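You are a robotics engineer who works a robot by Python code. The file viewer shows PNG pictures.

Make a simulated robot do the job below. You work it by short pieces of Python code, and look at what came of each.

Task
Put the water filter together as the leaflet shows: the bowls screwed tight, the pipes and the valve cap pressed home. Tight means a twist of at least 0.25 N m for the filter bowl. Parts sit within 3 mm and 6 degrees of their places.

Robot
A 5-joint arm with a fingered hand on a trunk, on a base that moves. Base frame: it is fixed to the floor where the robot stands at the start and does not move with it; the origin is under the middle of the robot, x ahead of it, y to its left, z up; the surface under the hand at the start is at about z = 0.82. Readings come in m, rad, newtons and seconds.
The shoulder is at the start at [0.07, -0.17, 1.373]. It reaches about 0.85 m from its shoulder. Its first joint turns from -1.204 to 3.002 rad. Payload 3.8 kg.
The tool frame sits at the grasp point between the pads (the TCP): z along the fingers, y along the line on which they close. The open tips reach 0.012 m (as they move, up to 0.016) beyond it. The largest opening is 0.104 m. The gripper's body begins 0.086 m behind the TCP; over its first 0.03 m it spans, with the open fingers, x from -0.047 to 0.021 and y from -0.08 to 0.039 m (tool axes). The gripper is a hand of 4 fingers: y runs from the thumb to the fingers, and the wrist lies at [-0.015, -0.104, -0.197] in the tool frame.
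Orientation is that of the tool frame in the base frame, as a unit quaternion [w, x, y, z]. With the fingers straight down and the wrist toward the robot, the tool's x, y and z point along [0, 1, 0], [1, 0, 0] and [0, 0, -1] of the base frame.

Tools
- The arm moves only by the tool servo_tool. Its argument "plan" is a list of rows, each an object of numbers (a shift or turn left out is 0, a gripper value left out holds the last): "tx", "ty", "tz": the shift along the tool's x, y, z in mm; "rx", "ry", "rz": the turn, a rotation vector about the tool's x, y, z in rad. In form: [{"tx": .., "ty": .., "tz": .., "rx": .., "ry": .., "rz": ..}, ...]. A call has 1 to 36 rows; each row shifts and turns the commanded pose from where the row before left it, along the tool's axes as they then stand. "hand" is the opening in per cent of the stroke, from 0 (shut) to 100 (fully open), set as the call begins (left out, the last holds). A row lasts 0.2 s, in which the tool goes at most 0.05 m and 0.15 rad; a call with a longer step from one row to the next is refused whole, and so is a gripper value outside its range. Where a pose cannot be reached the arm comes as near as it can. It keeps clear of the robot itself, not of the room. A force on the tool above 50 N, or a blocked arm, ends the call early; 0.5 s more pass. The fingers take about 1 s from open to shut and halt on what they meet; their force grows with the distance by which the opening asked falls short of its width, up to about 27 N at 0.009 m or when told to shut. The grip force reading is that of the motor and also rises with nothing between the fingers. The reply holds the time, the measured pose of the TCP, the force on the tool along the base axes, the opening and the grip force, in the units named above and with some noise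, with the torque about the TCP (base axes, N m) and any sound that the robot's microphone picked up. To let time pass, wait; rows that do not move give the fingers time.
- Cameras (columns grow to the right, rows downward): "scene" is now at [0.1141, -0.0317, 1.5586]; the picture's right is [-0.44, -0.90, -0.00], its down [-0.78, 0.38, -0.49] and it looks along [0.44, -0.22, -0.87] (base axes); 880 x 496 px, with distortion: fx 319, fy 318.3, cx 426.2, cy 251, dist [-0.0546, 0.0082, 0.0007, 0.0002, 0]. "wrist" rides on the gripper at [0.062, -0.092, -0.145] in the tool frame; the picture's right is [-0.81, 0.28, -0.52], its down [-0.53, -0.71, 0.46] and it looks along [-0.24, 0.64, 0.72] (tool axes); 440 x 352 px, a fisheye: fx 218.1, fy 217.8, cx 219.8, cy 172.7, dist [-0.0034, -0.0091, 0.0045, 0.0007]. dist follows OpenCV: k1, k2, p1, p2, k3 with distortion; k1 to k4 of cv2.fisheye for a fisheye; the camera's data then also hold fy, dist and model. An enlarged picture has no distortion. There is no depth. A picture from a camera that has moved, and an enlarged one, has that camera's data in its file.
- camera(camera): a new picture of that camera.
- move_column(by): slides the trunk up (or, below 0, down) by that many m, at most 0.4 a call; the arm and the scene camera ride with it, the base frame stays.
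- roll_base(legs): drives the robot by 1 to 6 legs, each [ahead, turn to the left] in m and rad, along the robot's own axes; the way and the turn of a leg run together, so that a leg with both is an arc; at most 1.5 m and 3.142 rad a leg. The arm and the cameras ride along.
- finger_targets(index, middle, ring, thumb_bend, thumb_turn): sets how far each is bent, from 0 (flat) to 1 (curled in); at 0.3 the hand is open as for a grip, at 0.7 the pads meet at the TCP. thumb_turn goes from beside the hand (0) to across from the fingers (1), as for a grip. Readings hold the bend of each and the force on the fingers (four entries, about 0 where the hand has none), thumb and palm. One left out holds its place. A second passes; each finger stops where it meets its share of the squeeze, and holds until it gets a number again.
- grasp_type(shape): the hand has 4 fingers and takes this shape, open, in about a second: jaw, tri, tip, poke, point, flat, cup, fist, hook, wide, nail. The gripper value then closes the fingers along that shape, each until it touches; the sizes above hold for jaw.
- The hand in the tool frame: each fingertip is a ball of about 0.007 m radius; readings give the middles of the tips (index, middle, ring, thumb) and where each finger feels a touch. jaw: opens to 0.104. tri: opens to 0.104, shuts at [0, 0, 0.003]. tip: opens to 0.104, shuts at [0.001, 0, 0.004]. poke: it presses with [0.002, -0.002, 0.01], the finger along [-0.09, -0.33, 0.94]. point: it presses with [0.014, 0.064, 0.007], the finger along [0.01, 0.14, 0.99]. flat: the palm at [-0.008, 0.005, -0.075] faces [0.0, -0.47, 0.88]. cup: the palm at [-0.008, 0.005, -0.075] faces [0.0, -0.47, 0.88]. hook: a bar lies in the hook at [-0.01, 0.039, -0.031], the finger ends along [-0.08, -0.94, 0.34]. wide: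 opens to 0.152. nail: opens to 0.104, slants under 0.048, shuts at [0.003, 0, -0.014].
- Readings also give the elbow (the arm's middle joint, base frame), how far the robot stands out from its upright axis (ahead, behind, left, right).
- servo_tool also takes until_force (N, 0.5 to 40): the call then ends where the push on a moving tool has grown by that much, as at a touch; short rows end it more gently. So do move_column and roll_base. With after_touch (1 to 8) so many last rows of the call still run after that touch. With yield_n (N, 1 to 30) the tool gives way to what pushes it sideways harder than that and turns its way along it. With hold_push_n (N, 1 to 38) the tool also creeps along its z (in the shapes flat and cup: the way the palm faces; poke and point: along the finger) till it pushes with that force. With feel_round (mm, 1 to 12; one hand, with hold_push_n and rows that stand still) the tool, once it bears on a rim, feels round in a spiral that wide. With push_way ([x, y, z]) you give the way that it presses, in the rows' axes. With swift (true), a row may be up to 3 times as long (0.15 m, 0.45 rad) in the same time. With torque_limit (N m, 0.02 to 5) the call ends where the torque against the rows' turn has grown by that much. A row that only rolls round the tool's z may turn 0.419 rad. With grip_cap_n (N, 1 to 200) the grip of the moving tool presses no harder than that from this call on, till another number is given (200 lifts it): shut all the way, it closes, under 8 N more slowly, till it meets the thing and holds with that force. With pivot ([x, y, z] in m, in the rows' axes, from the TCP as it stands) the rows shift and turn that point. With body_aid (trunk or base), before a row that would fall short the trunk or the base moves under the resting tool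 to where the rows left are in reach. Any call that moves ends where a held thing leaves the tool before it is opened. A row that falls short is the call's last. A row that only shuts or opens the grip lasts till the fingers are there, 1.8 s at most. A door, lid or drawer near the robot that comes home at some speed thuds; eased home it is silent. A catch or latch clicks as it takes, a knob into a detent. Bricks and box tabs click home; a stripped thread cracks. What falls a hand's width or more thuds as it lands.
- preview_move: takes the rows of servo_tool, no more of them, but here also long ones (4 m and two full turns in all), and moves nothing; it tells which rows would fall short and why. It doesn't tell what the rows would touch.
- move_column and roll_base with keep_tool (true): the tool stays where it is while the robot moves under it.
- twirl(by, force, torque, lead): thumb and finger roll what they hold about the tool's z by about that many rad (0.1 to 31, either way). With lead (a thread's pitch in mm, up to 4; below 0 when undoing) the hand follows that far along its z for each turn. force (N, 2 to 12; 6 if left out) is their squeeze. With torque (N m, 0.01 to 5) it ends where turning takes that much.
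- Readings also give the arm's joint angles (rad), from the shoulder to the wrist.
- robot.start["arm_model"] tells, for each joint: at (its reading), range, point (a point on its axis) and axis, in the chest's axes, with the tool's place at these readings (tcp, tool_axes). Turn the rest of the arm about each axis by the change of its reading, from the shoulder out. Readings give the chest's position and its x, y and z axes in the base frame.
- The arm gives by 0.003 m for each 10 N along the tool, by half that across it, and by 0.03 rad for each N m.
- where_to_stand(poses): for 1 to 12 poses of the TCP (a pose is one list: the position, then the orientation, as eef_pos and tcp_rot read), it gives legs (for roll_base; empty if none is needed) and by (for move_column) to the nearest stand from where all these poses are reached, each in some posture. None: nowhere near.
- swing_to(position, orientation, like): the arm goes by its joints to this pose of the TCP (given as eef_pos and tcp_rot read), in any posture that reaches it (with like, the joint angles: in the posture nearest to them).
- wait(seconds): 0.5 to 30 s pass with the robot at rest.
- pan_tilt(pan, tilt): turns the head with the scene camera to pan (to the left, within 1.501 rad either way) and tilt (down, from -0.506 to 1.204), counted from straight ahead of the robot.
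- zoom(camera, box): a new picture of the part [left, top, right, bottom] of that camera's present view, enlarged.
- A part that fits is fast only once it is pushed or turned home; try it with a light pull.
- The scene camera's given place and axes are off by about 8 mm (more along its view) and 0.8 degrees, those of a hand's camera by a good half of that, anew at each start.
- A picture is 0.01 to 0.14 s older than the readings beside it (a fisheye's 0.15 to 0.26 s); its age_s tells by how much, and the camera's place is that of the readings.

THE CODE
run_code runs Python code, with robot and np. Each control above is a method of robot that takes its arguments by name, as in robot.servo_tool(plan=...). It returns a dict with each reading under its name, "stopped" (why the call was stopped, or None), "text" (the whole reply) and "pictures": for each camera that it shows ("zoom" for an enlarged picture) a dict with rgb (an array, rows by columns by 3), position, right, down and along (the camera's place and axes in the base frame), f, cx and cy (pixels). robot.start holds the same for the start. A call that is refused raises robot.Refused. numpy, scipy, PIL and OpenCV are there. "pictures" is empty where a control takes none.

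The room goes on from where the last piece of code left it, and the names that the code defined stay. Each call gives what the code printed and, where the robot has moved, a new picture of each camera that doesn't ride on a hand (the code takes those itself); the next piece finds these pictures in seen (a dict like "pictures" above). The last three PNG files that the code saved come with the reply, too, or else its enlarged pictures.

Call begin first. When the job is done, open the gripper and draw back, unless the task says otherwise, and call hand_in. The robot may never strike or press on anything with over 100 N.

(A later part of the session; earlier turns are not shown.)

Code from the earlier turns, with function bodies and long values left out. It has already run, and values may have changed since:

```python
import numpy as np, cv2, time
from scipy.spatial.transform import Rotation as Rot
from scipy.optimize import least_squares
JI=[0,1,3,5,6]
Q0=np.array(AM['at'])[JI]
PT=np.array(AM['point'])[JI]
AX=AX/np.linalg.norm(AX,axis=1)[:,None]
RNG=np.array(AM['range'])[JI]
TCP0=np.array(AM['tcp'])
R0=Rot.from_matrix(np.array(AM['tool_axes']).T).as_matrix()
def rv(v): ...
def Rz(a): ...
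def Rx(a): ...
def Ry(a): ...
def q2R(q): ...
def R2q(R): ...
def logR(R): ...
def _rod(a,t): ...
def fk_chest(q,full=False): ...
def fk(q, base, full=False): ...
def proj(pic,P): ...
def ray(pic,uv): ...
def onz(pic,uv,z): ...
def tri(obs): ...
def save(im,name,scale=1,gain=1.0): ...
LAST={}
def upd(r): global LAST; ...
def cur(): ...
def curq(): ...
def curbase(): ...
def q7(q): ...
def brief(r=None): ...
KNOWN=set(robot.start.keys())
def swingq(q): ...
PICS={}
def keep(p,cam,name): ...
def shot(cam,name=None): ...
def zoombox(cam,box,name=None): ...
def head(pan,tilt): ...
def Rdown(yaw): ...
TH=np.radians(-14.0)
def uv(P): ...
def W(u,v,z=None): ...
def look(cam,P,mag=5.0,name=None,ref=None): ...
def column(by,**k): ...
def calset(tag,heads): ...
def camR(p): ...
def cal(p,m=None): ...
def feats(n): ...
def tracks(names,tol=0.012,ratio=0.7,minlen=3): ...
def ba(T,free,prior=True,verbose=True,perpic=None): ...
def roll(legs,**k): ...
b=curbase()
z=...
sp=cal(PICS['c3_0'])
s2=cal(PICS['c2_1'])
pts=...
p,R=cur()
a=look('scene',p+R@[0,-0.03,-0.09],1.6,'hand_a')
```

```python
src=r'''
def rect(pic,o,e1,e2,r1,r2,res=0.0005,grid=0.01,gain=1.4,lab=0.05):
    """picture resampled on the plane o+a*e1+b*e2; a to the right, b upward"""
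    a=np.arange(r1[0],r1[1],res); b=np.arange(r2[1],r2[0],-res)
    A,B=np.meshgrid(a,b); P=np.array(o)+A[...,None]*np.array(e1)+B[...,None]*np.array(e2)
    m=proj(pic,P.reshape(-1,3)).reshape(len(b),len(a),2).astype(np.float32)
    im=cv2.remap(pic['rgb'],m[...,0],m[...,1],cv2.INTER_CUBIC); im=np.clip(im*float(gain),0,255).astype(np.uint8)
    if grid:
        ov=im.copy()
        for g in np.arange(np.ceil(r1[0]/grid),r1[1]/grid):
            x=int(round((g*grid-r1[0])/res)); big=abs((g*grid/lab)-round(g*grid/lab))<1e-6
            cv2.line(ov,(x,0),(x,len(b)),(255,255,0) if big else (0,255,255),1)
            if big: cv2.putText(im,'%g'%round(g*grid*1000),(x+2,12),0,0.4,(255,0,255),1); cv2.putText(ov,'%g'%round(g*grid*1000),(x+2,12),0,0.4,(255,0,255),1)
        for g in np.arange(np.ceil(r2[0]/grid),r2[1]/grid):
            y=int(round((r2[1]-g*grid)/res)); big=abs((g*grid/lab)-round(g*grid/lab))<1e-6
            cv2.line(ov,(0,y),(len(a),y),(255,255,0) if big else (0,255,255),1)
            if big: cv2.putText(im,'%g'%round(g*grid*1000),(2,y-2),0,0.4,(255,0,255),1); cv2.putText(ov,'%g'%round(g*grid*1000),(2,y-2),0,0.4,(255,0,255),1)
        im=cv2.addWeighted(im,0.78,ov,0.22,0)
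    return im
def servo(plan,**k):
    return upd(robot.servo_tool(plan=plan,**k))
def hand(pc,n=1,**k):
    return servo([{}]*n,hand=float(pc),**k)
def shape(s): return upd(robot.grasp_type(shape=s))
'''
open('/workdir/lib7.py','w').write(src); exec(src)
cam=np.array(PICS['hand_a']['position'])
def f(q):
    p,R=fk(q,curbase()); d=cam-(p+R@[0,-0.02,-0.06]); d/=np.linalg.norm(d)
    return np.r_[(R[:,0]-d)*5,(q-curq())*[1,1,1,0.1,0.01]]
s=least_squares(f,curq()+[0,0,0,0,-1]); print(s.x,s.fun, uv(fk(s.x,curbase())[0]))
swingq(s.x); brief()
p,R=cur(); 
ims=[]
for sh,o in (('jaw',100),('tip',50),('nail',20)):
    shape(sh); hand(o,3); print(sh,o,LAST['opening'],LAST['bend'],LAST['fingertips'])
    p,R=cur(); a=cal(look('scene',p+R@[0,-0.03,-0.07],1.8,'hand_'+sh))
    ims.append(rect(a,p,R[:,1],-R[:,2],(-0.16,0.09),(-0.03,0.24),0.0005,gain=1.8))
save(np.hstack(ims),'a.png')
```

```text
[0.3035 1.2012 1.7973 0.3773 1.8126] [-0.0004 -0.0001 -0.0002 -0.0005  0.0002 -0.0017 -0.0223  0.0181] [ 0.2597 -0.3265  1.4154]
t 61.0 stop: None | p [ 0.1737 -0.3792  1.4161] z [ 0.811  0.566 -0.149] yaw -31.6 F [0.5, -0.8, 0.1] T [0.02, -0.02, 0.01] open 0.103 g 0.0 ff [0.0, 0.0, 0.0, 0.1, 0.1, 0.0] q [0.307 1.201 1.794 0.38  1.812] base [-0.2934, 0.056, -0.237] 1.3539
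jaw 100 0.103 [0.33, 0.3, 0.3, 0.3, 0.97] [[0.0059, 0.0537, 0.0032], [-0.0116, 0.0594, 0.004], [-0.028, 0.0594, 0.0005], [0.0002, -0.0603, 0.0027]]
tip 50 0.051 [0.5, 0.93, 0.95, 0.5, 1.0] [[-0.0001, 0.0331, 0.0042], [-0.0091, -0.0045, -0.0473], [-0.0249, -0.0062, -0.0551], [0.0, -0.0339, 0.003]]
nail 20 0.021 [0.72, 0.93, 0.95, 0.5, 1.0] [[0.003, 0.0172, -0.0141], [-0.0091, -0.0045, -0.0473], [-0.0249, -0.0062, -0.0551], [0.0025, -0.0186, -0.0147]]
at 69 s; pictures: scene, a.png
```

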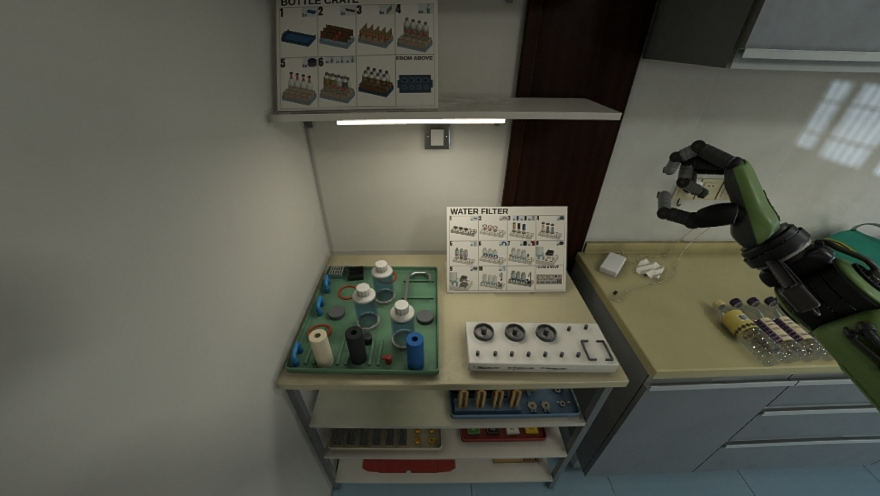

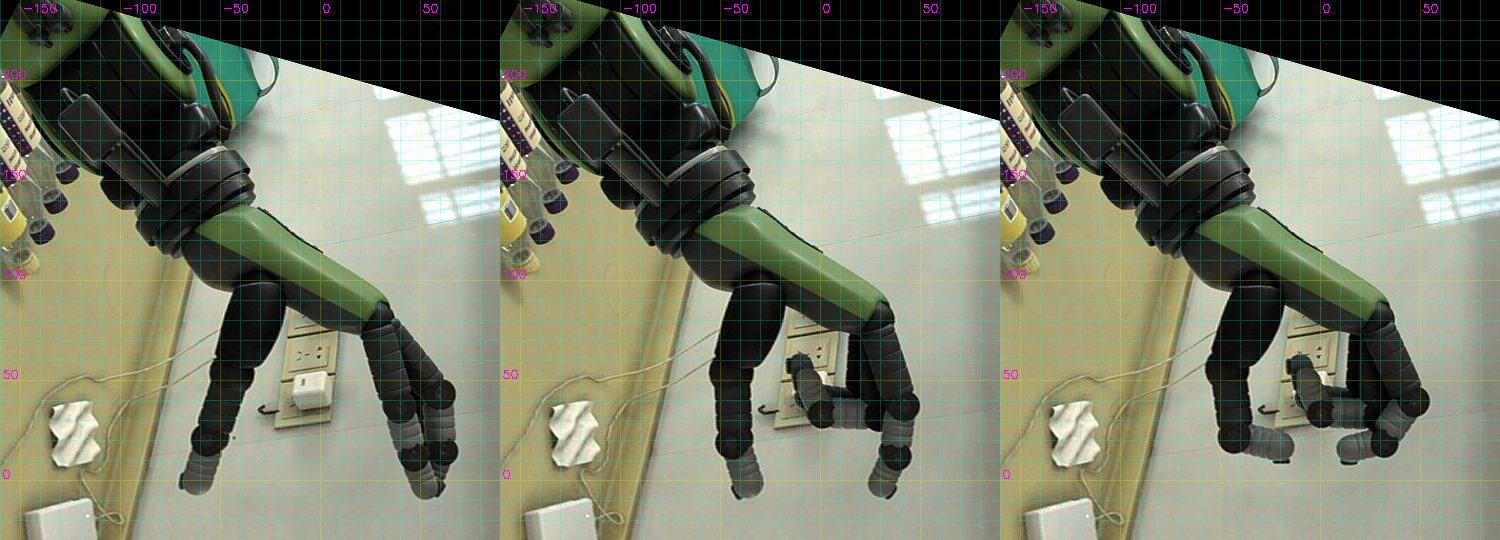

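```python
ims=[]; HT={}
for sh in ('jaw','tri','tip','nail'):
    shape(sh)
    for o in (100,80,65,50,35,20,8):
        hand(o,3); HT[sh,o]=np.array(LAST['fingertips']); print(sh,o,LAST['opening'],LAST['bend'],(np.array(LAST['fingertips'])*1000).round(1).tolist())
        if (sh,o) in (('jaw',65),('tri',35),('nail',65),('tip',8),('jaw',20),('nail',50)):
            p,R=cur(); a=cal(look('scene',p+R@[0,-0.0,-0.05],3,'hand_%s%d'%(sh,o)))
            ims.append(rect(a,p,R[:,1],-R[:,2],(-0.07,0.07),(-0.02,0.11),0.0004,gain=1.8))
save(np.vstack([np.hstack(ims[:3]),np.hstack(ims[3:])]),'a.png')
```

```text
jaw 100 0.0966 [0.31, 0.3, 0.3, 0.33, 0.97] [[6.0, 58.0, 2.8], [-10.1, 58.6, 3.1], [-27.2, 59.1, 1.1], [0.0, -58.5, 2.0]]
jaw 80 0.0833 [0.38, 0.38, 0.38, 0.39, 0.98] [[5.9, 48.8, 3.8], [-11.4, 48.6, 3.7], [-28.0, 49.1, -0.3], [-0.3, -49.6, 2.8]]
jaw 65 0.0669 [0.44, 0.44, 0.44, 0.45, 0.99] [[6.3, 39.5, 4.3], [-11.1, 40.5, 4.7], [-27.6, 42.1, -0.1], [0.0, -41.0, 3.3]]
jaw 50 0.0511 [0.5, 0.5, 0.5, 0.5, 1.0] [[5.9, 32.9, 4.2], [-10.7, 32.7, 3.7], [-27.7, 33.9, 0.1], [-0.3, -34.8, 2.7]]
jaw 35 0.0378 [0.56, 0.57, 0.56, 0.55, 1.0] [[5.9, 24.6, 4.4], [-11.0, 25.4, 4.2], [-26.5, 25.6, 0.3], [0.5, -25.1, 2.9]]
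jaw 20 0.021 [0.62, 0.62, 0.62, 0.62, 1.0] [[5.8, 16.5, 5.0], [-11.6, 17.6, 4.1], [-27.4, 18.0, 0.2], [0.5, -18.1, 3.0]]
jaw 8 0.0091 [0.67, 0.67, 0.67, 0.67, 1.0] [[5.5, 10.9, 3.7], [-10.7, 11.1, 4.2], [-26.8, 12.0, -0.5], [0.2, -12.6, 4.0]]
tri 100 0.1037 [0.3, 0.3, 0.95, 0.3, 0.97] [[8.8, 57.6, 3.1], [-8.4, 59.3, 3.0], [-24.7, -6.3, -54.9], [-0.3, -58.7, 3.0]]
tri 80 0.0854 [0.38, 0.38, 0.95, 0.37, 0.98] [[8.0, 48.2, 4.0], [-9.5, 48.9, 4.4], [-24.7, -6.3, -54.9], [-0.2, -50.1, 3.2]]
tri 65 0.0683 [0.44, 0.44, 0.95, 0.44, 0.99] [[8.1, 40.9, 4.1], [-9.2, 40.4, 3.5], [-24.7, -6.3, -54.9], [-0.1, -41.9, 3.5]]
tri 50 0.0515 [0.5, 0.51, 0.95, 0.5, 1.0] [[7.9, 33.3, 4.2], [-9.1, 32.6, 3.2], [-24.7, -6.3, -54.9], [0.3, -33.5, 3.0]]
tri 35 0.035 [0.56, 0.56, 0.95, 0.57, 1.0] [[7.4, 25.1, 3.2], [-9.1, 25.4, 3.9], [-24.4, -6.9, -56.3], [-0.4, -26.0, 3.3]]
tri 20 0.0204 [0.62, 0.62, 0.95, 0.63, 1.0] [[7.8, 17.1, 3.2], [-8.5, 17.8, 4.9], [-24.4, -6.7, -55.4], [0.3, -19.1, 2.9]]
tri 8 0.0079 [0.67, 0.67, 0.95, 0.68, 1.0] [[8.1, 11.5, 4.8], [-9.1, 10.6, 4.6], [-24.4, -6.7, -55.4], [0.3, -11.3, 2.8]]
tip 100 0.0948 [0.32, 0.93, 0.95, 0.33, 0.97] [[-0.4, 55.4, 2.9], [-9.0, -3.8, -47.1], [-24.4, -6.7, -55.4], [0.8, -58.6, 2.2]]
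tip 80 0.082 [0.38, 0.93, 0.95, 0.38, 0.99] [[0.6, 48.8, 3.8], [-9.0, -3.8, -47.1], [-24.5, -6.7, -56.3], [-0.3, -49.8, 3.7]]
tip 65 0.0674 [0.44, 0.93, 0.95, 0.43, 1.0] [[0.0, 41.0, 4.3], [-9.0, -3.8, -47.1], [-24.5, -6.7, -56.3], [0.1, -41.2, 2.6]]
tip 50 0.0519 [0.5, 0.93, 0.95, 0.5, 1.0] [[-0.3, 32.4, 3.2], [-9.0, -3.8, -47.1], [-24.5, -6.7, -56.3], [-0.1, -33.8, 3.1]]
tip 35 0.0336 [0.55, 0.93, 0.95, 0.57, 1.0] [[0.0, 24.4, 4.5], [-9.0, -3.8, -47.1], [-25.6, -7.0, -55.7], [0.7, -25.8, 3.3]]
tip 20 0.0187 [0.62, 0.93, 0.95, 0.62, 1.0] [[-0.3, 16.5, 3.9], [-8.8, -3.5, -47.8], [-24.4, -6.6, -55.9], [0.4, -17.3, 2.9]]
tip 8 0.0065 [0.66, 0.93, 0.95, 0.67, 1.0] [[1.6, 10.6, 4.1], [-9.2, -3.7, -46.5], [-24.4, -6.6, -55.9], [0.5, -11.8, 3.0]]
nail 100 0.1016 [0.3, 0.93, 0.95, 0.32, 0.97] [[0.5, 57.1, 2.1], [-9.2, -3.7, -46.5], [-25.7, -7.2, -55.0], [-0.2, -59.0, 2.2]]
nail 80 0.0845 [0.37, 0.93, 0.95, 0.38, 0.98] [[0.1, 48.6, 3.7], [-9.2, -3.7, -46.5], [-25.7, -7.2, -55.0], [0.3, -48.4, 3.1]]
nail 65 0.0701 [0.51, 0.94, 0.96, 0.5, 1.0] [[0.0, 32.9, 2.2], [-9.6, -3.8, -50.0], [-24.3, -6.0, -57.3], [0.3, -35.4, 1.8]]
nail 50 0.0513 [0.57, 0.93, 0.95, 0.38, 1.0] [[0.2, 33.5, -10.4], [-9.7, -3.8, -48.1], [-24.7, -7.0, -54.7], [-0.5, -33.9, -12.0]]
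nail 35 0.0365 [0.67, 0.93, 0.95, 0.47, 1.0] [[1.7, 25.1, -13.6], [-9.7, -3.8, -48.1], [-24.7, -7.0, -54.7], [2.6, -26.1, -14.7]]
nail 20 0.0193 [0.72, 0.93, 0.95, 0.5, 1.0] [[3.0, 16.7, -13.0], [-9.7, -3.8, -48.1], [-24.9, -6.9, -55.5], [2.7, -17.3, -14.6]]
nail 8 0.0078 [0.74, 0.93, 0.95, 0.5, 1.0] [[4.1, 10.2, -13.4], [-8.7, -3.7, -48.1], [-25.0, -7.0, -54.5], [2.8, -12.1, -15.4]]
at 111 s; pictures: scene, a.png
```

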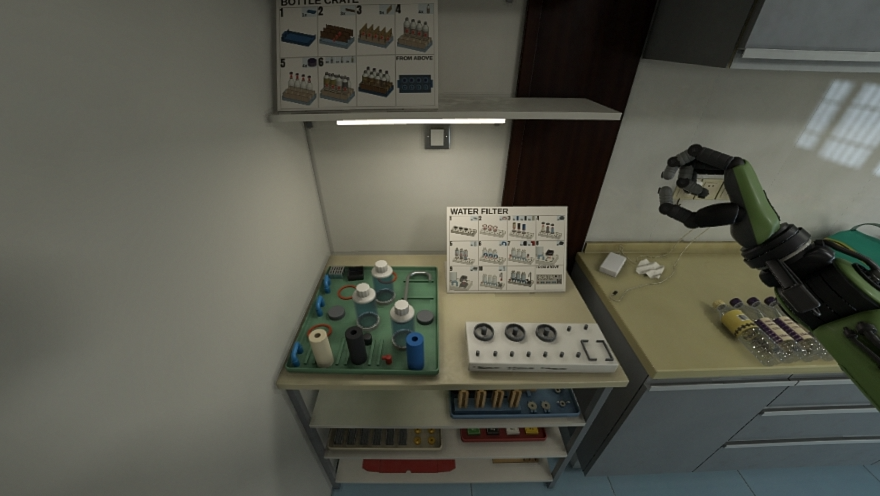

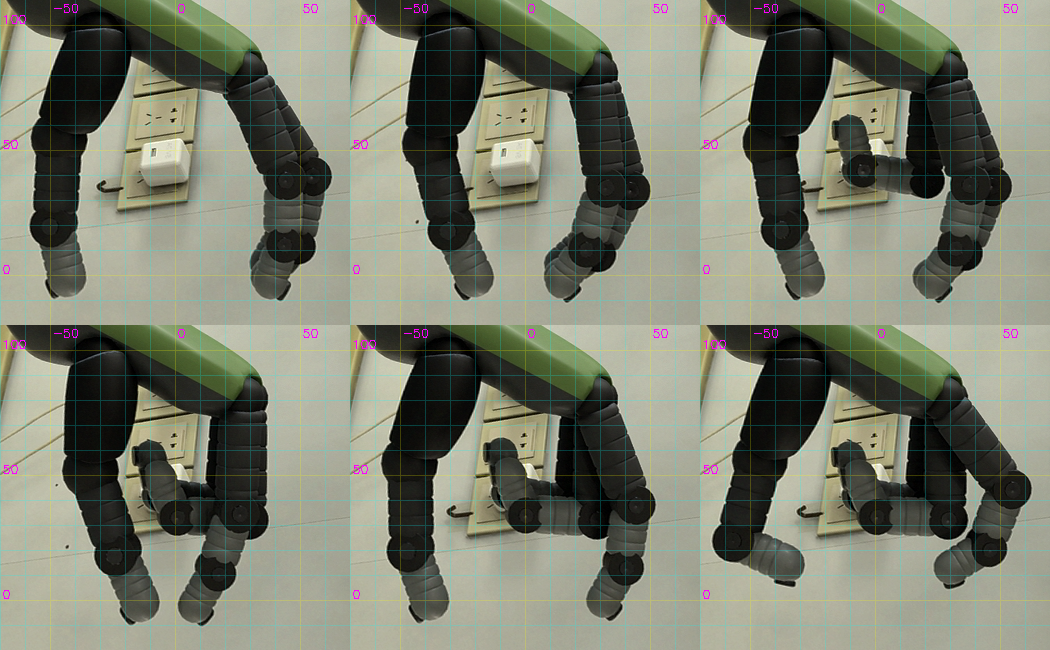

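```python
EU=W(1,0,0); EV=W(0,1,0); EZ=np.array([0,0,1.])
def top(pic,z,ur,vr,res=0.0006,**k):
    # right = -v , up = u ; labels on the top are -v
    return rect(pic,[0,0,z],-EV,EU,(-vr[1],-vr[0]),ur,res,**k)
shape('jaw')
save(top(cal(PICS['c2_1_tray']),0.822,(0.33,0.88),(-0.08,0.41),0.00055,gain=1.5),'a.png')
save(top(cal(PICS['c2_1_base']),0.855,(0.35,0.58),(-0.56,-0.08),0.0004,gain=1.3),'b.png')
```

```text
at 112 s; pictures: scene, a.png, b.png
```

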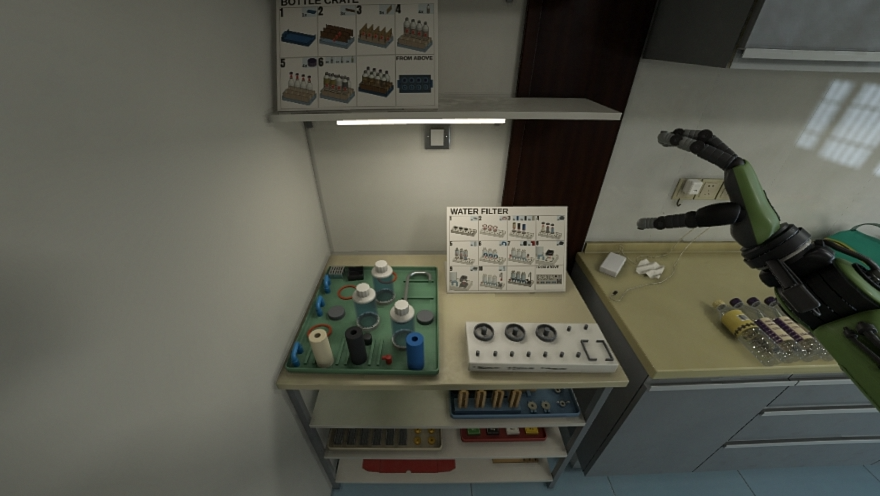

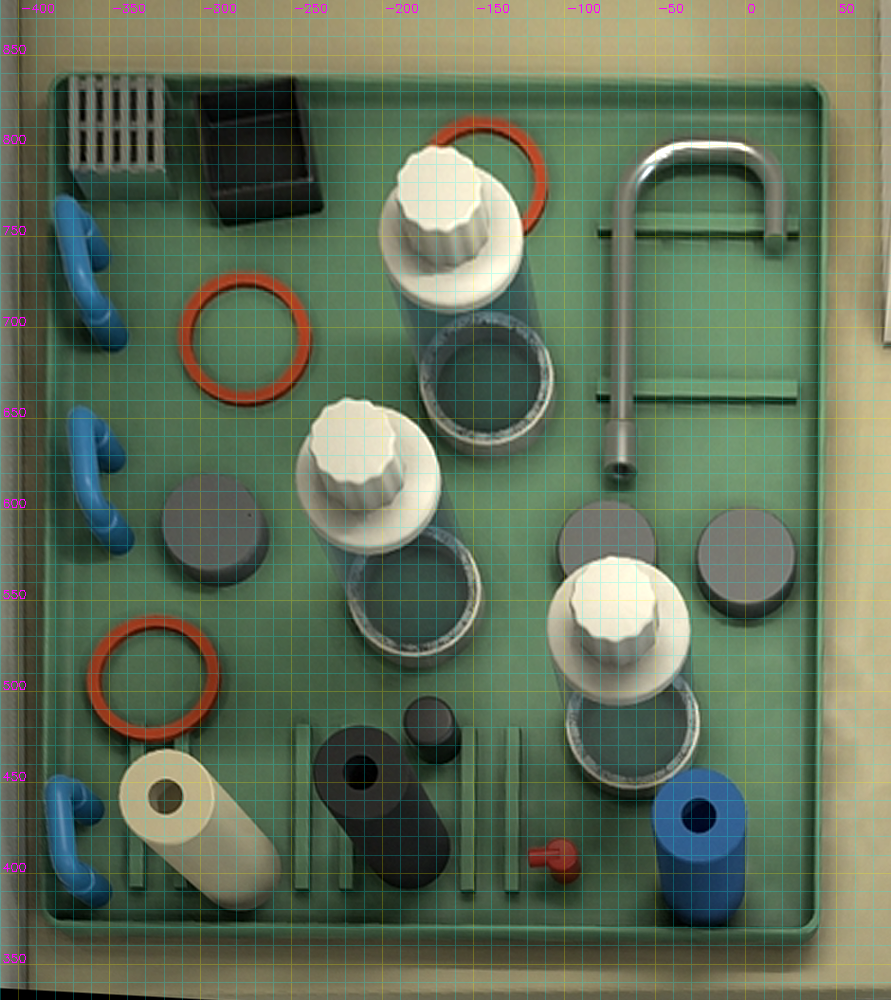

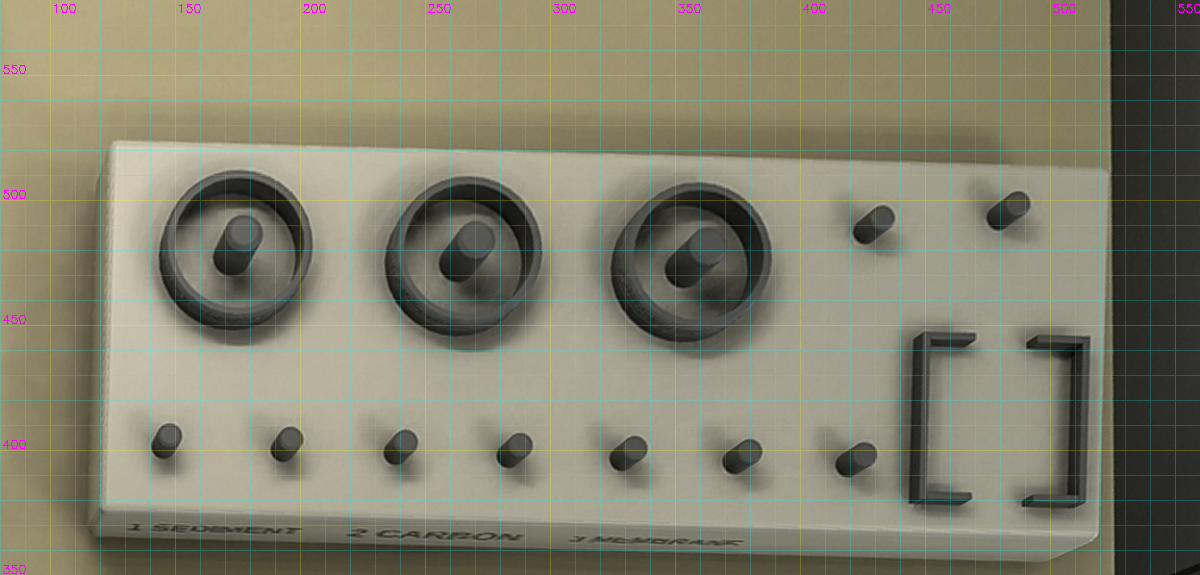

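```python
rows=[]
t0=time.time()
for i in range(8):
    upd(robot.wait(seconds=0.5)); a=shot('wrist')
    p,R=cur(); Rc=camR(a)
    rows.append((p,R,a['position'],Rc))
    print(p,a['position'],a['along'],R.T@(a['position']-p),logR(R.T@Rc),LAST['chest position'],curq())
print(time.time()-t0)
print(fk(curq(),curbase())[0])
```

```text
[ 0.1738 -0.379   1.4164] [-0.0028 -0.3947  1.3731] [0.9052 0.0946 0.4145] [ 0.0616 -0.0913 -0.1455] [-0.5799  0.8442  2.4885] [-0.2921, 0.0522, 1.3539] [0.305 1.203 1.798 0.375 1.815]
[ 0.1738 -0.379   1.4164] [-0.0028 -0.3947  1.3731] [0.9052 0.0946 0.4145] [ 0.0616 -0.0913 -0.1455] [-0.5799  0.8442  2.4885] [-0.2921, 0.0522, 1.3539] [0.305 1.203 1.798 0.375 1.815]
[ 0.1739 -0.379   1.4164] [-0.0028 -0.3947  1.3731] [0.9052 0.0946 0.4145] [ 0.0617 -0.0913 -0.1456] [-0.5799  0.8442  2.4885] [-0.2921, 0.0522, 1.3539] [0.305 1.203 1.798 0.375 1.815]
[ 0.1738 -0.379   1.4164] [-0.0028 -0.3947  1.3731] [0.9052 0.0946 0.4145] [ 0.0616 -0.0913 -0.1455] [-0.5799  0.8442  2.4885] [-0.2921, 0.0522, 1.3539] [0.305 1.203 1.798 0.375 1.815]
[ 0.1739 -0.379   1.4164] [-0.0028 -0.3947  1.3731] [0.9052 0.0946 0.4145] [ 0.0617 -0.0913 -0.1456] [-0.5799  0.8442  2.4885] [-0.2921, 0.0522, 1.3539] [0.305 1.203 1.798 0.375 1.815]
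[ 0.1738 -0.379   1.4164] [-0.0028 -0.3947  1.3731] [0.9052 0.0946 0.4145] [ 0.0616 -0.0913 -0.1455] [-0.5799  0.8443  2.4885] [-0.2921, 0.0522, 1.3539] [0.305 1.203 1.798 0.375 1.815]
[ 0.1739 -0.379   1.4164] [-0.0028 -0.3947  1.3731] [0.9052 0.0946 0.4145] [ 0.0617 -0.0913 -0.1456] [-0.5799  0.8442  2.4885] [-0.2921, 0.0522, 1.3539] [0.305 1.203 1.798 0.375 1.815]
[ 0.1738 -0.379   1.4164] [-0.0028 -0.3947  1.3731] [0.9052 0.0946 0.4145] [ 0.0616 -0.0913 -0.1455] [-0.5799  0.8442  2.4885] [-0.2921, 0.0522, 1.3539] [0.305 1.203 1.798 0.375 1.815]
22.443044662475586
[ 0.1729 -0.3797  1.4162]
at 122 s; pictures: scene
```

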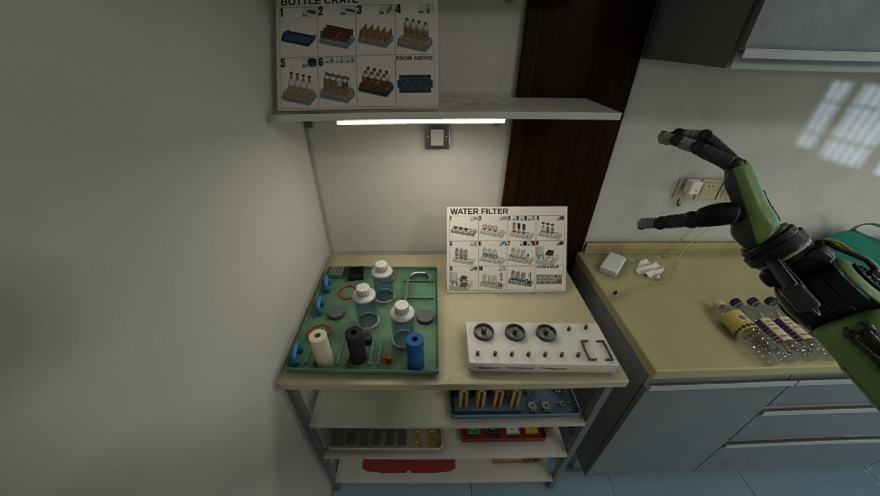

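```python
src=r'''
ZT=0.822
# world model in table coordinates: ('cyl',u,v,r,z0,z1) ('box',u0,u1,v0,v1,z0,z1)
ENV={
 'wallL':[('box',-3,2,0.392,1,0,3)],'wallB':[('box',0.925,2,-4,1,0,3)],
 'shelf':[('box',0.72,1,-0.53,0.4,1.37,2.2)],'table':[('box',0.338,1,-0.56,0.4,0,0.819)],
 'counter':[('box',0.33,1,-4,-0.60,0,0.83),('box',0.42,0.7,-1.3,-0.85,0.8,0.90)],
 'leaflet':[('box',0.672+0.02*i,0.90,-0.50,-0.07,0.8,0.85+0.031*i) for i in range(9)],
 'trayrim':[('box',0.362,0.368,-0.035,0.39,0.8,0.836),('box',0.825,0.832,-0.035,0.39,0.8,0.836),('box',0.362,0.83,-0.04,-0.032,0.8,0.836),('box',0.362,0.83,0.385,0.392,0.8,0.836)],
 'fbase':[('box',0.365,0.523,-0.523,-0.12,0.8,0.856)],
}
def bowlshape(u,v,z): return [('cyl',u,v,0.0375,z,z+0.135),('cyl',u,v,0.021,z,z+0.162)]
ENV['bowl1']=bowlshape(0.662,0.150,ZT); ENV['bowl2']=bowlshape(0.547,0.190,ZT); ENV['bowl3']=bowlshape(0.474,0.072,ZT)
for n,(a,b) in dict(cream=(0.403,0.288),black=(0.413,0.195),blue=(0.392,0.034)).items(): ENV[n]=[('cyl',a,b,0.0225,ZT,ZT+0.112)]
for n,(a,b) in dict(cap1=(0.583,0.298),cap2=(0.575,0.086),cap3=(0.567,0.010)).items(): ENV[n]=[('cyl',a,b,0.027,ZT,ZT+0.016)]
for n,(a,b) in dict(ringA=(0.694,0.285),ringB=(0.780,0.155),ringC=(0.505,0.336)).items(): ENV[n]=[('cyl',a,b,0.036,ZT,ZT+0.005)]
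for n,(a,b) in dict(pipe1=(0.721,0.363),pipe2=(0.610,0.356),pipe3=(0.413,0.369)).items(): ENV[n]=[('box',a-0.033,a+0.033,b-0.012,b+0.012,ZT,ZT+0.048)]
ENV['valve']=[('cyl',0.472,0.180,0.013,ZT,ZT+0.028)]; ENV['elbow']=[('cyl',0.403,0.110,0.01,ZT,ZT+0.028),('box',0.398,0.408,0.11,0.128,ZT+0.015,ZT+0.028)]
ENV['grate']=[('box',0.768,0.825,0.322,0.375,ZT,ZT+0.028)]; ENV['drip']=[('box',0.755,0.822,0.242,0.304,ZT,ZT+0.024)]
ENV['spout']=[('box',0.615,0.79,0.068,0.088,ZT,ZT+0.024),('box',0.74,0.80,-0.013,0.085,ZT,ZT+0.022)]
def sdf1(s,P):
    if s[0]=='cyl':
        d=np.stack([np.hypot(P[...,0]-s[1],P[...,1]-s[2])-s[3],np.abs(P[...,2]-(s[4]+s[5])/2)-(s[5]-s[4])/2],-1)
    else:
        lo=np.array(s[1::2]); hi=np.array(s[2::2]); d=np.abs(P-(lo+hi)/2)-(hi-lo)/2
    return np.linalg.norm(np.maximum(d,0),axis=-1)+np.minimum(d.max(-1),0)
def clear(S,skip=(),detail=False):
    P=uv(S[:,:3]); o={}
    for n,L in ENV.items():
        if n in skip: continue
        o[n]=min(float((sdf1(s,P)-S[:,3]).min()) for s in L)
    if detail: return [(n,round(d,4)) for n,d in sorted(o.items(),key=lambda x:x[1])[:detail]]
    return min(o.values())
def chain(pts,n=3):
    pts=np.array(pts,float); o=[pts[0]]
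    for a,b in zip(pts[:-1],pts[1:]):
        for t in np.arange(1,n+1)/n: o.append(a+(b-a)*t)
    return o
def handS(shape='jaw',op=0.104):
    g=op/2+0.0075; I=lambda ys:np.interp(g,[0.011,0.018,0.041,0.06],ys)
    S=chain([(0,-g,0.003,.008),(0,-I([.021,.029,.047,.057]),-.018,.009),(0,-I([.035,.038,.046,.047]),-.053,.011),(0,-.034,-.07,.017),(0,-.031,-.095,.018)])
    xs={'jaw':[.006,-.011,-.028],'tri':[.008,-.009,None]}.get(shape,[0,None,None])
    for x,xb in zip(xs,[.012,-.011,-.035]):
        if x is None: S+=chain([(xb,.03,-.083,.011),(xb*.9,.02,-.034,.01),(xb*.8,0,-.034,.008),(xb*.7,-.006,-.052,.008)],2)
        else: S+=chain([(x,g,.004,.008),(x*.8+xb*.2,I([.021,.031,.049,.061]),-.012,.0085),(x*.5+xb*.5,I([.033,.045,.056,.061]),-.038,.0095),(xb,.03,-.083,.011)])
    for x in (.006,-.013,-.032): S+=chain([(x,.02,-.088,.014),(x,-.015,-.105,.016),(x*.8,-.048,-.115,.022)],2)
    S+=[(-.015,-.06,-.14,.038),(-.015,-.08,-.167,.046),(.064,-.094,-.147,.017),(.07,-.108,-.163,.021),(.04,-.08,-.145,.016)]
    return np.array(S)
HS=handS(); HELD=np.zeros((0,4))
def toolS(p,R,H=None,held=True):
    H=HS if H is None else H
    if held and len(HELD): H=np.vstack([H,HELD])
    return np.c_[H[:,:3]@R.T+p,H[:,3]]
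def armS(q,base):
    p,R,pts,ax=fk(q,base,True)
    return np.array(chain([(*pts[1],.085),(*pts[2],.065)],5)+chain([(*pts[2],.065),(*pts[3],.058)],5)),p,R
def bodyS(base):
    Rb=Rz(base[2]); c=np.array([base[0],base[1],0])
    return np.array([(*(c+[0,0,.2]),.30),(*(c+[0,0,.8]),.2),(*(Rb@[0,.2,0]+c+[0,0,base[3]]),.115),(*(Rb@[-.17,.1,0]+c+[0,0,1.2]),.13),(*(Rb@[-.17,-.1,0]+c+[0,0,1.2]),.13)])
def check(q=None,base=None,skip=(),H=None,n=3):
    q=curq() if q is None else q; base=curbase() if base is None else base
    A,p,R=armS(q,base)
    return dict(hand=clear(toolS(p,R,H),skip,n),arm=clear(A,skip,2),body=clear(bodyS(base),skip,1))
AT=R0.T@AX[4]
def _rodv(a,t):
    a=np.broadcast_to(a,(len(t),3)); return Rot.from_rotvec(a*t[:,None]).as_matrix()
def family(p,R,N=60000,seed=0,margin=0.12,zr=(0.9,1.48),qr=None):
    """sampled (q,base) that give pose p,R exactly"""
    rg=np.random.default_rng(seed); lo=np.array([-0.6,-0.40+margin,0.35]); hi=np.array([1.5,1.7,2.51-margin])
    if qr is not None: lo,hi=np.array(qr[0]),np.array(qr[1])
    Q=lo+(hi-lo)*rg.random((N,3)); g=R.T@[0,0,1.]
    Rs=np.broadcast_to(np.eye(3),(N,3,3)); t=np.zeros((N,3))
    def step(Rs,t,i,d):
        Ri=_rodv(AX[i],d); return Rs@Ri,t+np.einsum('nij,nj->ni',Rs,PT[i]-Ri@PT[i])
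    for i in range(3): Rs,t=step(Rs,t,i,Q[:,i]-Q0[i])
    zc=Rs[:,2,:]; n=AX[3]; a=AX[4]; par=n*(n@a); A=zc@(a-par); B=zc@np.cross(n,a); C=AT@g-zc@par
    r=np.hypot(A,B); ok=np.abs(C)<r; out=[]
    for sg in (1,-1):
        d6=np.arctan2(B,A)+sg*np.arccos(np.clip(C/r,-1,1)); j6=(d6+Q0[3]+np.pi)%(2*np.pi)-np.pi
        R6,t6=step(Rs,t,3,j6-Q0[3]); z6=R6[:,2,:]; g0=R0@g
        gp=g0-a*(a@g0); d7=np.arctan2(z6@np.cross(a,gp),z6@gp); j7=(d7+Q0[4]+np.pi)%(2*np.pi)-np.pi
        R7,t7=step(R6,t6,4,j7-Q0[4]); pc=R7@TCP0+t7; M=R@np.transpose(R7@R0,(0,2,1)); h=np.arctan2(M[:,1,0],M[:,0,0])
        bx=p[0]-(np.cos(h)*pc[:,0]-np.sin(h)*pc[:,1]); by=p[1]-(np.sin(h)*pc[:,0]+np.cos(h)*pc[:,1]); bz=p[2]-pc[:,2]
        U=uv(np.c_[bx,by])
        k=ok&(np.abs(j6)<2.007-margin)&(np.abs(j7)<3.0-margin)&(bz>zr[0])&(bz<zr[1])&(U[:,0]<0.015)&(U[:,1]<0.04)
        out.append(np.c_[Q,j6,j7,bx,by,h,bz][k])
    return np.vstack(out)
def ik(p,R,base,q0=None,mode='z',trunk=False,wr=0.3):
    """mode z: only the gravity direction in the tool counts (yaw free); full: all of the orientation"""
    q0=curq() if q0 is None else np.array(q0); g=R.T@[0,0,1.]
    def f(x):
        b=np.array(base,float)
        if trunk: b[3]=x[5]
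        P,Rr=fk(x[:5],b)
        return np.r_[P-p,wr*((Rr.T@[0,0,1.]-g) if mode=='z' else logR(Rr@R.T))]*100
    lo=RNG[:,0]+0.015; hi=RNG[:,1]-0.015; x0=np.clip(q0,lo+1e-4,hi-1e-4)
    if trunk: lo=np.r_[lo,0.6]; hi=np.r_[hi,1.487]; x0=np.r_[x0,min(base[3],1.486)]
    s=least_squares(f,x0,bounds=(lo,hi),max_nfev=60)
    return s.x,float(np.linalg.norm(s.fun)/100)
def yawT(R): return float(np.degrees(np.arctan2(R[1,1],R[0,1])-TH))
def RT(deg): return Rdown(np.radians(deg)+TH)
def showb(b): return 'u %.3f v %.3f hd %.1f z %.3f'%(*uv(np.array(b[:2])),np.degrees(b[2]-TH),b[3])
def brief(r=None):
    r=r or LAST; R=q2R(r['tcp_rot'])
    print('stop:',r['stopped'],'| uvz',uv(r['eef_pos']),'zT',uv(R[:,2]).round(3),'yaw %.1f'%yawT(R),'F',r['ft_force'],'T',r['torque'],'op',r['opening'],'g',r['gripper_force'],'ff',r['finger forces'][:5],'q',np.array(r['joint angles'])[JI].round(2),showb(curbase()))
    for k in r:
        if k not in KNOWN: print('   ',k,r[k])
'''
open('/workdir/lib8.py','w').write(src); exec(src)
brief(); print(check())
t0=time.time()
F=family(W(0.694,0.285,0.835),RT(10)); print(len(F),time.time()-t0)
for x in F[:8]:
    p,R=fk(x[:5],x[5:]); print(x[:5],showb(x[5:]),uv(p),yawT(R),check(x[:5],x[5:],skip=('ringA','table')))
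```

```text
stop: None | uvz [ 0.2603 -0.3257  1.4164] zT [ 0.65   0.745 -0.151] yaw -17.6 F [-0.4, -0.3, -0.1] T [-0.03, -0.03, 0.01] op 0.0955 g 0.1 ff [0.1, 0.1, 0.0, 0.1, 0.1] q [0.3  1.2  1.8  0.38 1.82] u -0.296 v -0.020 hd 0.2 z 1.354
    mean force [0.27, -0.1, 0.15]
{'hand': [('shelf', 0.4105), ('fbase', 0.5099), ('table', 0.5337)], 'arm': [('fbase', 0.4939), ('wallL', 0.4962)], 'body': [('wallL', 0.097)]}
2235 0.4233517646789551
[ 1.3637  1.3354  0.3556 -1.2597  0.3387] u -0.110 v -0.133 hd 101.9 z 0.963 [0.694 0.285 0.835] 10.000000000000002 {'hand': [('drip', -0.0117), ('grate', 0.0162), ('cap1', 0.0224)], 'arm': [('bowl2', -0.0199), ('black', -0.0033)], 'body': [('wallL', 0.2248)]}
[ 0.8457  0.4901  0.6256 -0.9607  0.5454] u -0.088 v 0.008 hd 57.6 z 1.247 [0.694 0.285 0.835] 10.000000000000009 {'hand': [('drip', -0.0117), ('grate', 0.0162), ('cap1', 0.0224)], 'arm': [('bowl2', -0.0026), ('bowl3', 0.0368)], 'body': [('wallL', 0.0836)]}
[ 1.3476  1.6365  0.38   -1.3544  0.3757] u -0.046 v -0.201 hd 121.3 z 0.919 [0.694 0.285 0.835] 10.000000000000016 {'hand': [('drip', -0.0117), ('grate', 0.0162), ('cap1', 0.0224)], 'arm': [('bowl2', -0.0299), ('black', -0.015)], 'body': [('fbase', 0.2108)]}
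[ 1.127   0.6704  0.824  -1.4443  0.4594] u -0.095 v -0.060 hd 67.2 z 1.022 [0.694 0.285 0.835] 9.99999999999999 {'hand': [('drip', -0.0117), ('grate', 0.0162), ('cap1', 0.0224)], 'arm': [('bowl2', -0.041), ('blue', -0.0307)], 'body': [('wallL', 0.1522)]}
[ 1.1004  0.8297  0.9384 -1.619   0.5892] u -0.029 v -0.167 hd 82.3 z 0.980 [0.694 0.285 0.835] 10.0 {'hand': [('drip', -0.0117), ('grate', 0.0162), ('cap1', 0.0224)], 'arm': [('bowl3', -0.0694), ('blue', -0.068)], 'body': [('fbase', 0.1939)]}
[ 1.2507  0.7312  1.0524 -1.7666  0.3567] u -0.072 v -0.018 hd 67.0 z 0.903 [0.694 0.285 0.835] 9.999999999999998 {'hand': [('drip', -0.0117), ('grate', 0.0162), ('cap1', 0.0224)], 'arm': [('bowl2', -0.0579), ('elbow', -0.0573)], 'body': [('wallL', 0.1105)]}
[ 1.2833  0.875   0.432  -1.2032  0.3701] u -0.140 v -0.060 hd 76.2 z 1.026 [0.694 0.285 0.835] 9.999999999999998 {'hand': [('drip', -0.0117), ('grate', 0.0162), ('cap1', 0.0224)], 'arm': [('bowl2', -0.0167), ('black', 0.0109)], 'body': [('wallL', 0.1525)]}
[ 0.8171  0.4384  1.023  -1.3062  0.5039] u -0.068 v 0.023 hd 52.6 z 1.163 [0.694 0.285 0.835] 10.000000000000014 {'hand': [('drip', -0.0117), ('grate', 0.0162), ('cap1', 0.0224)], 'arm': [('bowl2', -0.0279), ('bowl3', -0.018)], 'body': [('wallL', 0.0689)]}
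at 122 s; pictures: none, as the robot has not moved
```

```python
src=r'''
a_=shot('wrist'); p_,R_=cur(); WC_T=R_.T@(a_['position']-p_); WC_R=R_.T@camR(a_); WREF={k:v for k,v in a_.items() if k!='state'}
def wristpic(p,R):
    q=dict(WREF); q['position']=p+R@WC_T; q['right'],q['down'],q['along']=(R@WC_R).T; return q
def pathclear(q0,b0,q1,b1,skip=(),n=12):
    m=(9,None)
    for t in np.linspace(0,1,n):
        c=check(np.array(q0)*(1-t)+np.array(q1)*t,np.array(b0)*(1-t)+np.array(b1)*t,skip,n=1)
        for k,v in c.items():
            if v[0][1]<m[0]: m=(v[0][1],(k,v[0][0],round(float(t),2)))
    return m
def armto(q,need=0.03,skip=()):
    m=pathclear(curq(),curbase(),q,curbase(),skip)
    if m[0]<need: raise RuntimeError('arm path too close %s'%(m,))
    return swingq(q)
def trunkto(z,need=0.02,skip=(),**k):
    b=curbase(); b1=b.copy(); b1[3]=z
    m=pathclear(curq(),b,curq(),b1,skip)
    if m[0]<need: raise RuntimeError('trunk path too close %s'%(m,))
    while abs(z-curbase()[3])>0.39: column(np.sign(z-curbase()[3])*0.35)
    if abs(z-curbase()[3])>0.0005: column(z-curbase()[3],**k)
    return LAST
def wrap(a): return (a+np.pi)%(2*np.pi)-np.pi
def simlegs(b,legs,ds=0.03):
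    b=np.array(b,float); out=[b.copy()]
    for d,t in legs:
        n=int(max(abs(d)/ds,abs(t)/0.06))+1
        for i in range(n):
            h=b[2]+t/n/2; b[0]+=d/n*np.cos(h); b[1]+=d/n*np.sin(h); b[2]+=t/n; out.append(b.copy())
    return out
def legsclear(legs,skip=(),q=None):
    q=curq() if q is None else q; m=(9,None)
    for b in simlegs(curbase(),legs):
        for k,v in check(q,b,skip,n=1).items():
            d=v[0][1]+(0.01 if k=='body' else 0)
            if d<m[0]: m=(d,(k,v[0][0],showb(b)))
    return m
def legs_tst(b,t):
    d=np.array(t[:2])-b[:2]; L=np.linalg.norm(d); out=[]
    if L<0.002: return [[[0,wrap(t[2]-b[2])]]]
    for sg in (1,-1):
        h=np.arctan2(sg*d[1],sg*d[0]); out.append([[0,wrap(h-b[2])],[sg*L,0],[0,wrap(t[2]-h)]])
    return out
def drive_options(b,t):
    opts=legs_tst(b,t)
    for back in (0.06,0.12,0.2,0.3,0.45):
        w=np.array(t[:3],float); w[:2]-=back*np.array([np.cos(t[2]),np.sin(t[2])])
        for o in legs_tst(b,w): opts.append(o+[[back,0]])
        s=b.copy(); s[:2]-=back*np.array([np.cos(b[2]),np.sin(b[2])])
        for o in legs_tst(s,t): opts.append([[-back,0]]+o)
    opts=[[l for l in o if abs(l[0])>0.0015 or abs(l[1])>0.003] for o in opts]
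    return sorted(opts,key=lambda o:sum(abs(l[0])+0.35*abs(l[1]) for l in o))
def drive(t,need=0.03,tol=0.012,skip=(),verbose=False):
    """to base pose t (x,y,heading), leg by leg, measuring between"""
    for it in range(3):
        b=curbase(); e=Rz(-b[2])[:2,:2]@(np.array(t[:2])-b[:2])
        if abs(e[1])<tol:
            o=[l for l in ([e[0],0],[0,wrap(t[2]-b[2])]) if abs(l[0])>0.004 or abs(l[1])>0.006]
            if not o: break
            if legsclear(o,skip)[0]>=need:
                roll(o)
                if LAST['stopped']: raise RuntimeError('drive stopped: %s'%LAST['stopped'])
                continue
        best=(-9,None)
        for o in drive_options(b,t):
            m=legsclear(o,skip); best=max(best,m,key=lambda x:x[0])
            if m[0]>=need: break
        else: raise RuntimeError('no way %s'%(best,))
        if verbose: print('legs',np.round(o,3).tolist(),m)
        plan=simlegs(b,[]); ends=[]; bb=b
        for l in o: bb=simlegs(bb,[l])[-1]; ends.append(bb)
        for i,(l,en) in enumerate(zip(o,ends)):
            b=curbase()
            if l[0]==0:
                h=en[2]
                if i+1<len(o) and abs(o[i+1][0])>0.04:
                    d=(ends[i+1][:2]-b[:2])*np.sign(o[i+1][0]); h=np.arctan2(d[1],d[0])
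                leg=[0,wrap(h-b[2])]
            else: leg=[float((en[:2]-b[:2])@[np.cos(b[2]),np.sin(b[2])]),0]
            if abs(leg[0])<0.002 and abs(leg[1])<0.003: continue
            roll([leg])
            if LAST['stopped']: raise RuntimeError('drive stopped: %s'%LAST['stopped'])
    return curbase()
def B(u,v,hd,z=0): return np.array([*W(u,v),np.radians(hd)+TH,z])
'''
open('/workdir/lib9.py','w').write(src); exec(src)
armto([0.6,0.1,1.9,-1.7,0.0]); brief()
drive(B(-0.12,-0.02,0),verbose=True); brief()
PL=W(0.76,-0.285,0.96); PB=W(0.44,-0.3,0.855)
rg=np.random.default_rng(1); C=[]
for i in range(6000):
    q=np.array([rg.uniform(0.2,1.2),rg.uniform(-0.2,1.1),rg.uniform(0.8,2.2),rg.uniform(-1.9,0),rg.uniform(-2.8,2.8)])
    p,R=fk(q,curbase()); wp=wristpic(p,R); c=proj(wp,PL)[0]; d=np.linalg.norm(PL-wp['position'])
    if 70<c[0]<190 and 80<c[1]<210 and d<0.52:
        ch=check(q,n=1)
        if min(ch['hand'][0][1],ch['arm'][0][1])>0.09: C.append((q,c,d))
print(len(C))
for q,c,d in C[:30]: print(q,c,round(d,2),uv(fk(q,curbase())[0]))
```

```text
stop: None | uvz [ 0.319  -0.2225  1.1209] zT [ 0.149 -0.089 -0.985] yaw -2.3 F [0.8, -1.1, -0.8] T [-0.02, -0.01, -0.01] op 0.0955 g 0.2 ff [0.0, 0.0, 0.0, 0.0, 0.0] q [ 0.6  0.1  1.9 -1.7  0. ] u -0.296 v -0.020 hd 0.2 z 1.354
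stop: None | uvz [ 0.4929 -0.2207  1.1197] zT [ 0.152 -0.088 -0.984] yaw -2.3 F [0.5, -0.3, -0.2] T [-0.01, -0.01, 0.0] op 0.0955 g 0.1 ff [0.0, 0.0, 0.1, 0.0, 0.0] q [ 0.6  0.1  1.9 -1.7  0. ] u -0.122 v -0.020 hd 0.3 z 1.352
197
[ 0.7135  0.1389  1.348  -0.8867 -1.9159] [172.8408 103.154 ] 0.35 [ 0.6532 -0.3102  1.1438]
[ 0.5126  0.1318  1.8445 -1.2178 -2.3117] [189.2976 122.3487] 0.45 [ 0.5642 -0.2823  1.1775]
[ 1.1781  0.278   1.1523 -1.6894 -0.3571] [132.4903 134.2922] 0.48 [ 0.5792 -0.3628  1.2332]
[ 0.2098  0.415   1.6248 -0.2128  0.0155] [108.2003 195.9007] 0.39 [ 0.5465 -0.3423  1.0769]
[ 0.4838 -0.06    1.8292 -1.2517 -2.5818] [131.2375 148.6119] 0.43 [ 0.5655 -0.1889  1.1458]
[ 0.4127  0.1766  1.5743 -1.16    0.883 ] [177.7409 108.7398] 0.37 [ 0.5376 -0.2506  0.9856]
[ 0.9636  0.1265  1.1671 -1.8769  2.2391] [113.0174 191.4765] 0.37 [ 0.5862 -0.2515  1.105 ]
[ 0.5363  0.0433  1.7362 -1.5785  2.6615] [136.0686 170.2141] 0.41 [ 0.5536 -0.2058  1.091 ]
[ 0.4983  0.1491  1.1289 -0.0457 -1.0099] [144.2835 169.0564] 0.29 [ 0.6383 -0.2988  1.0343]
[ 0.8193  0.1255  1.2415 -0.8991 -1.3899] [122.3145 130.1123] 0.34 [ 0.6689 -0.3012  1.1487]
[ 0.9949  0.334   1.0734 -1.7233  0.3872] [107.5993  87.213 ] 0.38 [ 0.5401 -0.3765  1.0998]
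[ 0.6774  0.1301  1.283  -1.3829  1.0926] [170.8879 100.002 ] 0.32 [ 0.5759 -0.2344  1.0007]
[ 0.561   0.1757  1.9897 -1.3965 -1.1197] [137.526  146.2134] 0.48 [ 0.5215 -0.2894  1.1933]
[ 0.2134  0.1559  2.0638 -0.7948 -1.8518] [137.2201 104.0019] 0.46 [ 0.5021 -0.2704  1.1733]
[ 0.3805  0.2598  1.7569 -1.4438  1.9191] [106.2084 193.0806] 0.4 [ 0.5153 -0.292   1.0317]
[ 0.3251  0.2897  1.6472 -0.7179 -0.2263] [161.9647 150.925 ] 0.38 [ 0.5502 -0.325   1.0373]
[ 0.3169 -0.1693  1.9212 -1.2804 -2.6225] [100.9084 205.8949] 0.45 [ 0.5168 -0.1431  1.084 ]
[ 0.2161  0.0886  2.0661 -0.9312 -1.6328] [139.2519 154.1091] 0.47 [ 0.4963 -0.2517  1.1334]
[ 0.3449  0.4624  2.1097 -1.2208 -0.2372] [107.1031 134.83  ] 0.49 [ 0.4778 -0.3536  1.1701]
[ 0.6032  0.2687  1.7854 -1.1023 -0.6464] [ 89.1012 152.9907] 0.43 [ 0.5716 -0.328   1.1953]
[ 0.2769  0.3176  1.8368 -1.0418 -0.2724] [186.5288 124.3134] 0.43 [ 0.4982 -0.3297  1.0373]
[ 0.7535  0.0829  1.4869 -0.9122 -1.304 ] [ 70.5884 149.0991] 0.37 [ 0.649  -0.2641  1.2048]
[ 0.2755  0.3596  1.9413 -1.4097  0.5991] [144.3787  96.2004] 0.44 [ 0.4545 -0.3198  1.0308]
[ 0.2549 -0.0688  1.835  -0.4857 -2.0902] [ 91.0886 113.3577] 0.41 [ 0.5446 -0.2005  1.1561]
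[ 0.4214  0.3156  1.8634 -1.438   1.0729] [131.5131 164.3774] 0.43 [ 0.5067 -0.3014  1.0801]
[ 1.1326  0.1789  0.9724 -1.2908 -1.0651] [140.0724 133.2805] 0.4 [ 0.6541 -0.3372  1.1873]
[ 0.4843  0.3032  1.239  -0.1433 -0.0135] [100.9739 202.0819] 0.31 [ 0.6289 -0.3483  1.0659]
[ 0.5156  0.0525  1.7894 -1.661   1.2951] [181.5327  95.3435] 0.43 [ 0.5091 -0.1756  1.0648]
[ 0.8564 -0.0298  0.9963 -1.3666  2.2157] [134.8122  87.7654] 0.3 [ 0.6366 -0.1442  1.0236]
[ 0.2818  0.31    1.9173 -0.9975  0.93  ] [170.5081 206.0523] 0.45 [ 0.5189 -0.2762  1.0969]
at 131 s; pictures: scene
```

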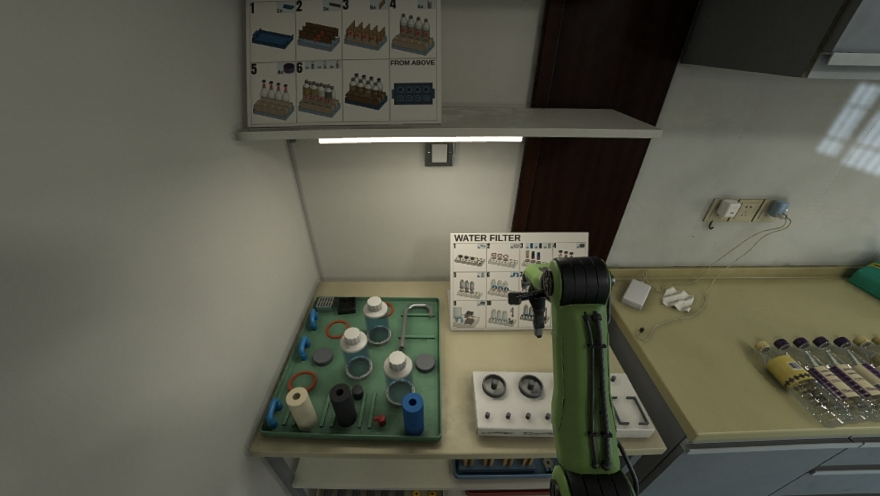

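```python
FKD=[]
def rec():
    FKD.append((curq(),np.array(LAST['chest position']),np.array(LAST['chest axes']).T,*cur()))
qs=[[0.4838,-0.06,1.8292,-1.2517,-2.58],[0.7135,0.1389,1.348,-0.8867,-1.9159],[0.4983,0.1491,1.1289,-0.0457,-1.0099],[0.2098,0.415,1.6248,-0.2128,0.0155],[0.9949,0.334,1.0734,-1.7233,0.3872],[0.6774,0.1301,1.283,-1.3829,1.0926],[0.3805,0.2598,1.7569,-1.4438,1.9191],[0.5363,0.0433,1.7362,-1.5785,2.6615]]
WCAL=[]
for i,q in enumerate(qs):
    armto(q,need=0.05); upd(robot.wait(seconds=0.6)); rec()
    ref=shot('wrist',f'w{i}')
    for j,P in enumerate((W(0.76,-0.19,0.96),W(0.76,-0.38,0.96))):
        z=look('wrist',P,3.2,f'w{i}_{j}',ref)
        if z is not None: WCAL.append(f'w{i}_{j}')
    print(i,LAST['stopped'],curq()-q,cur()[0]-fk(curq(),curbase())[0],logR(cur()[1]@fk(curq(),curbase())[1].T))
save(np.vstack([np.hstack([PICS[n]['rgb'] for n in WCAL[k:k+4]]) for k in (0,4,8)]),'a.png',0.7)
```

```text
Traceback (most recent call last):
  File "code27", line 8, in <module>
    armto(q,need=0.05); upd(robot.wait(seconds=0.6)); rec()
    ~~~~~^^^^^^^^^^^^^
Refused: it found no way there; nothing moved
at 133 s; pictures: scene
```

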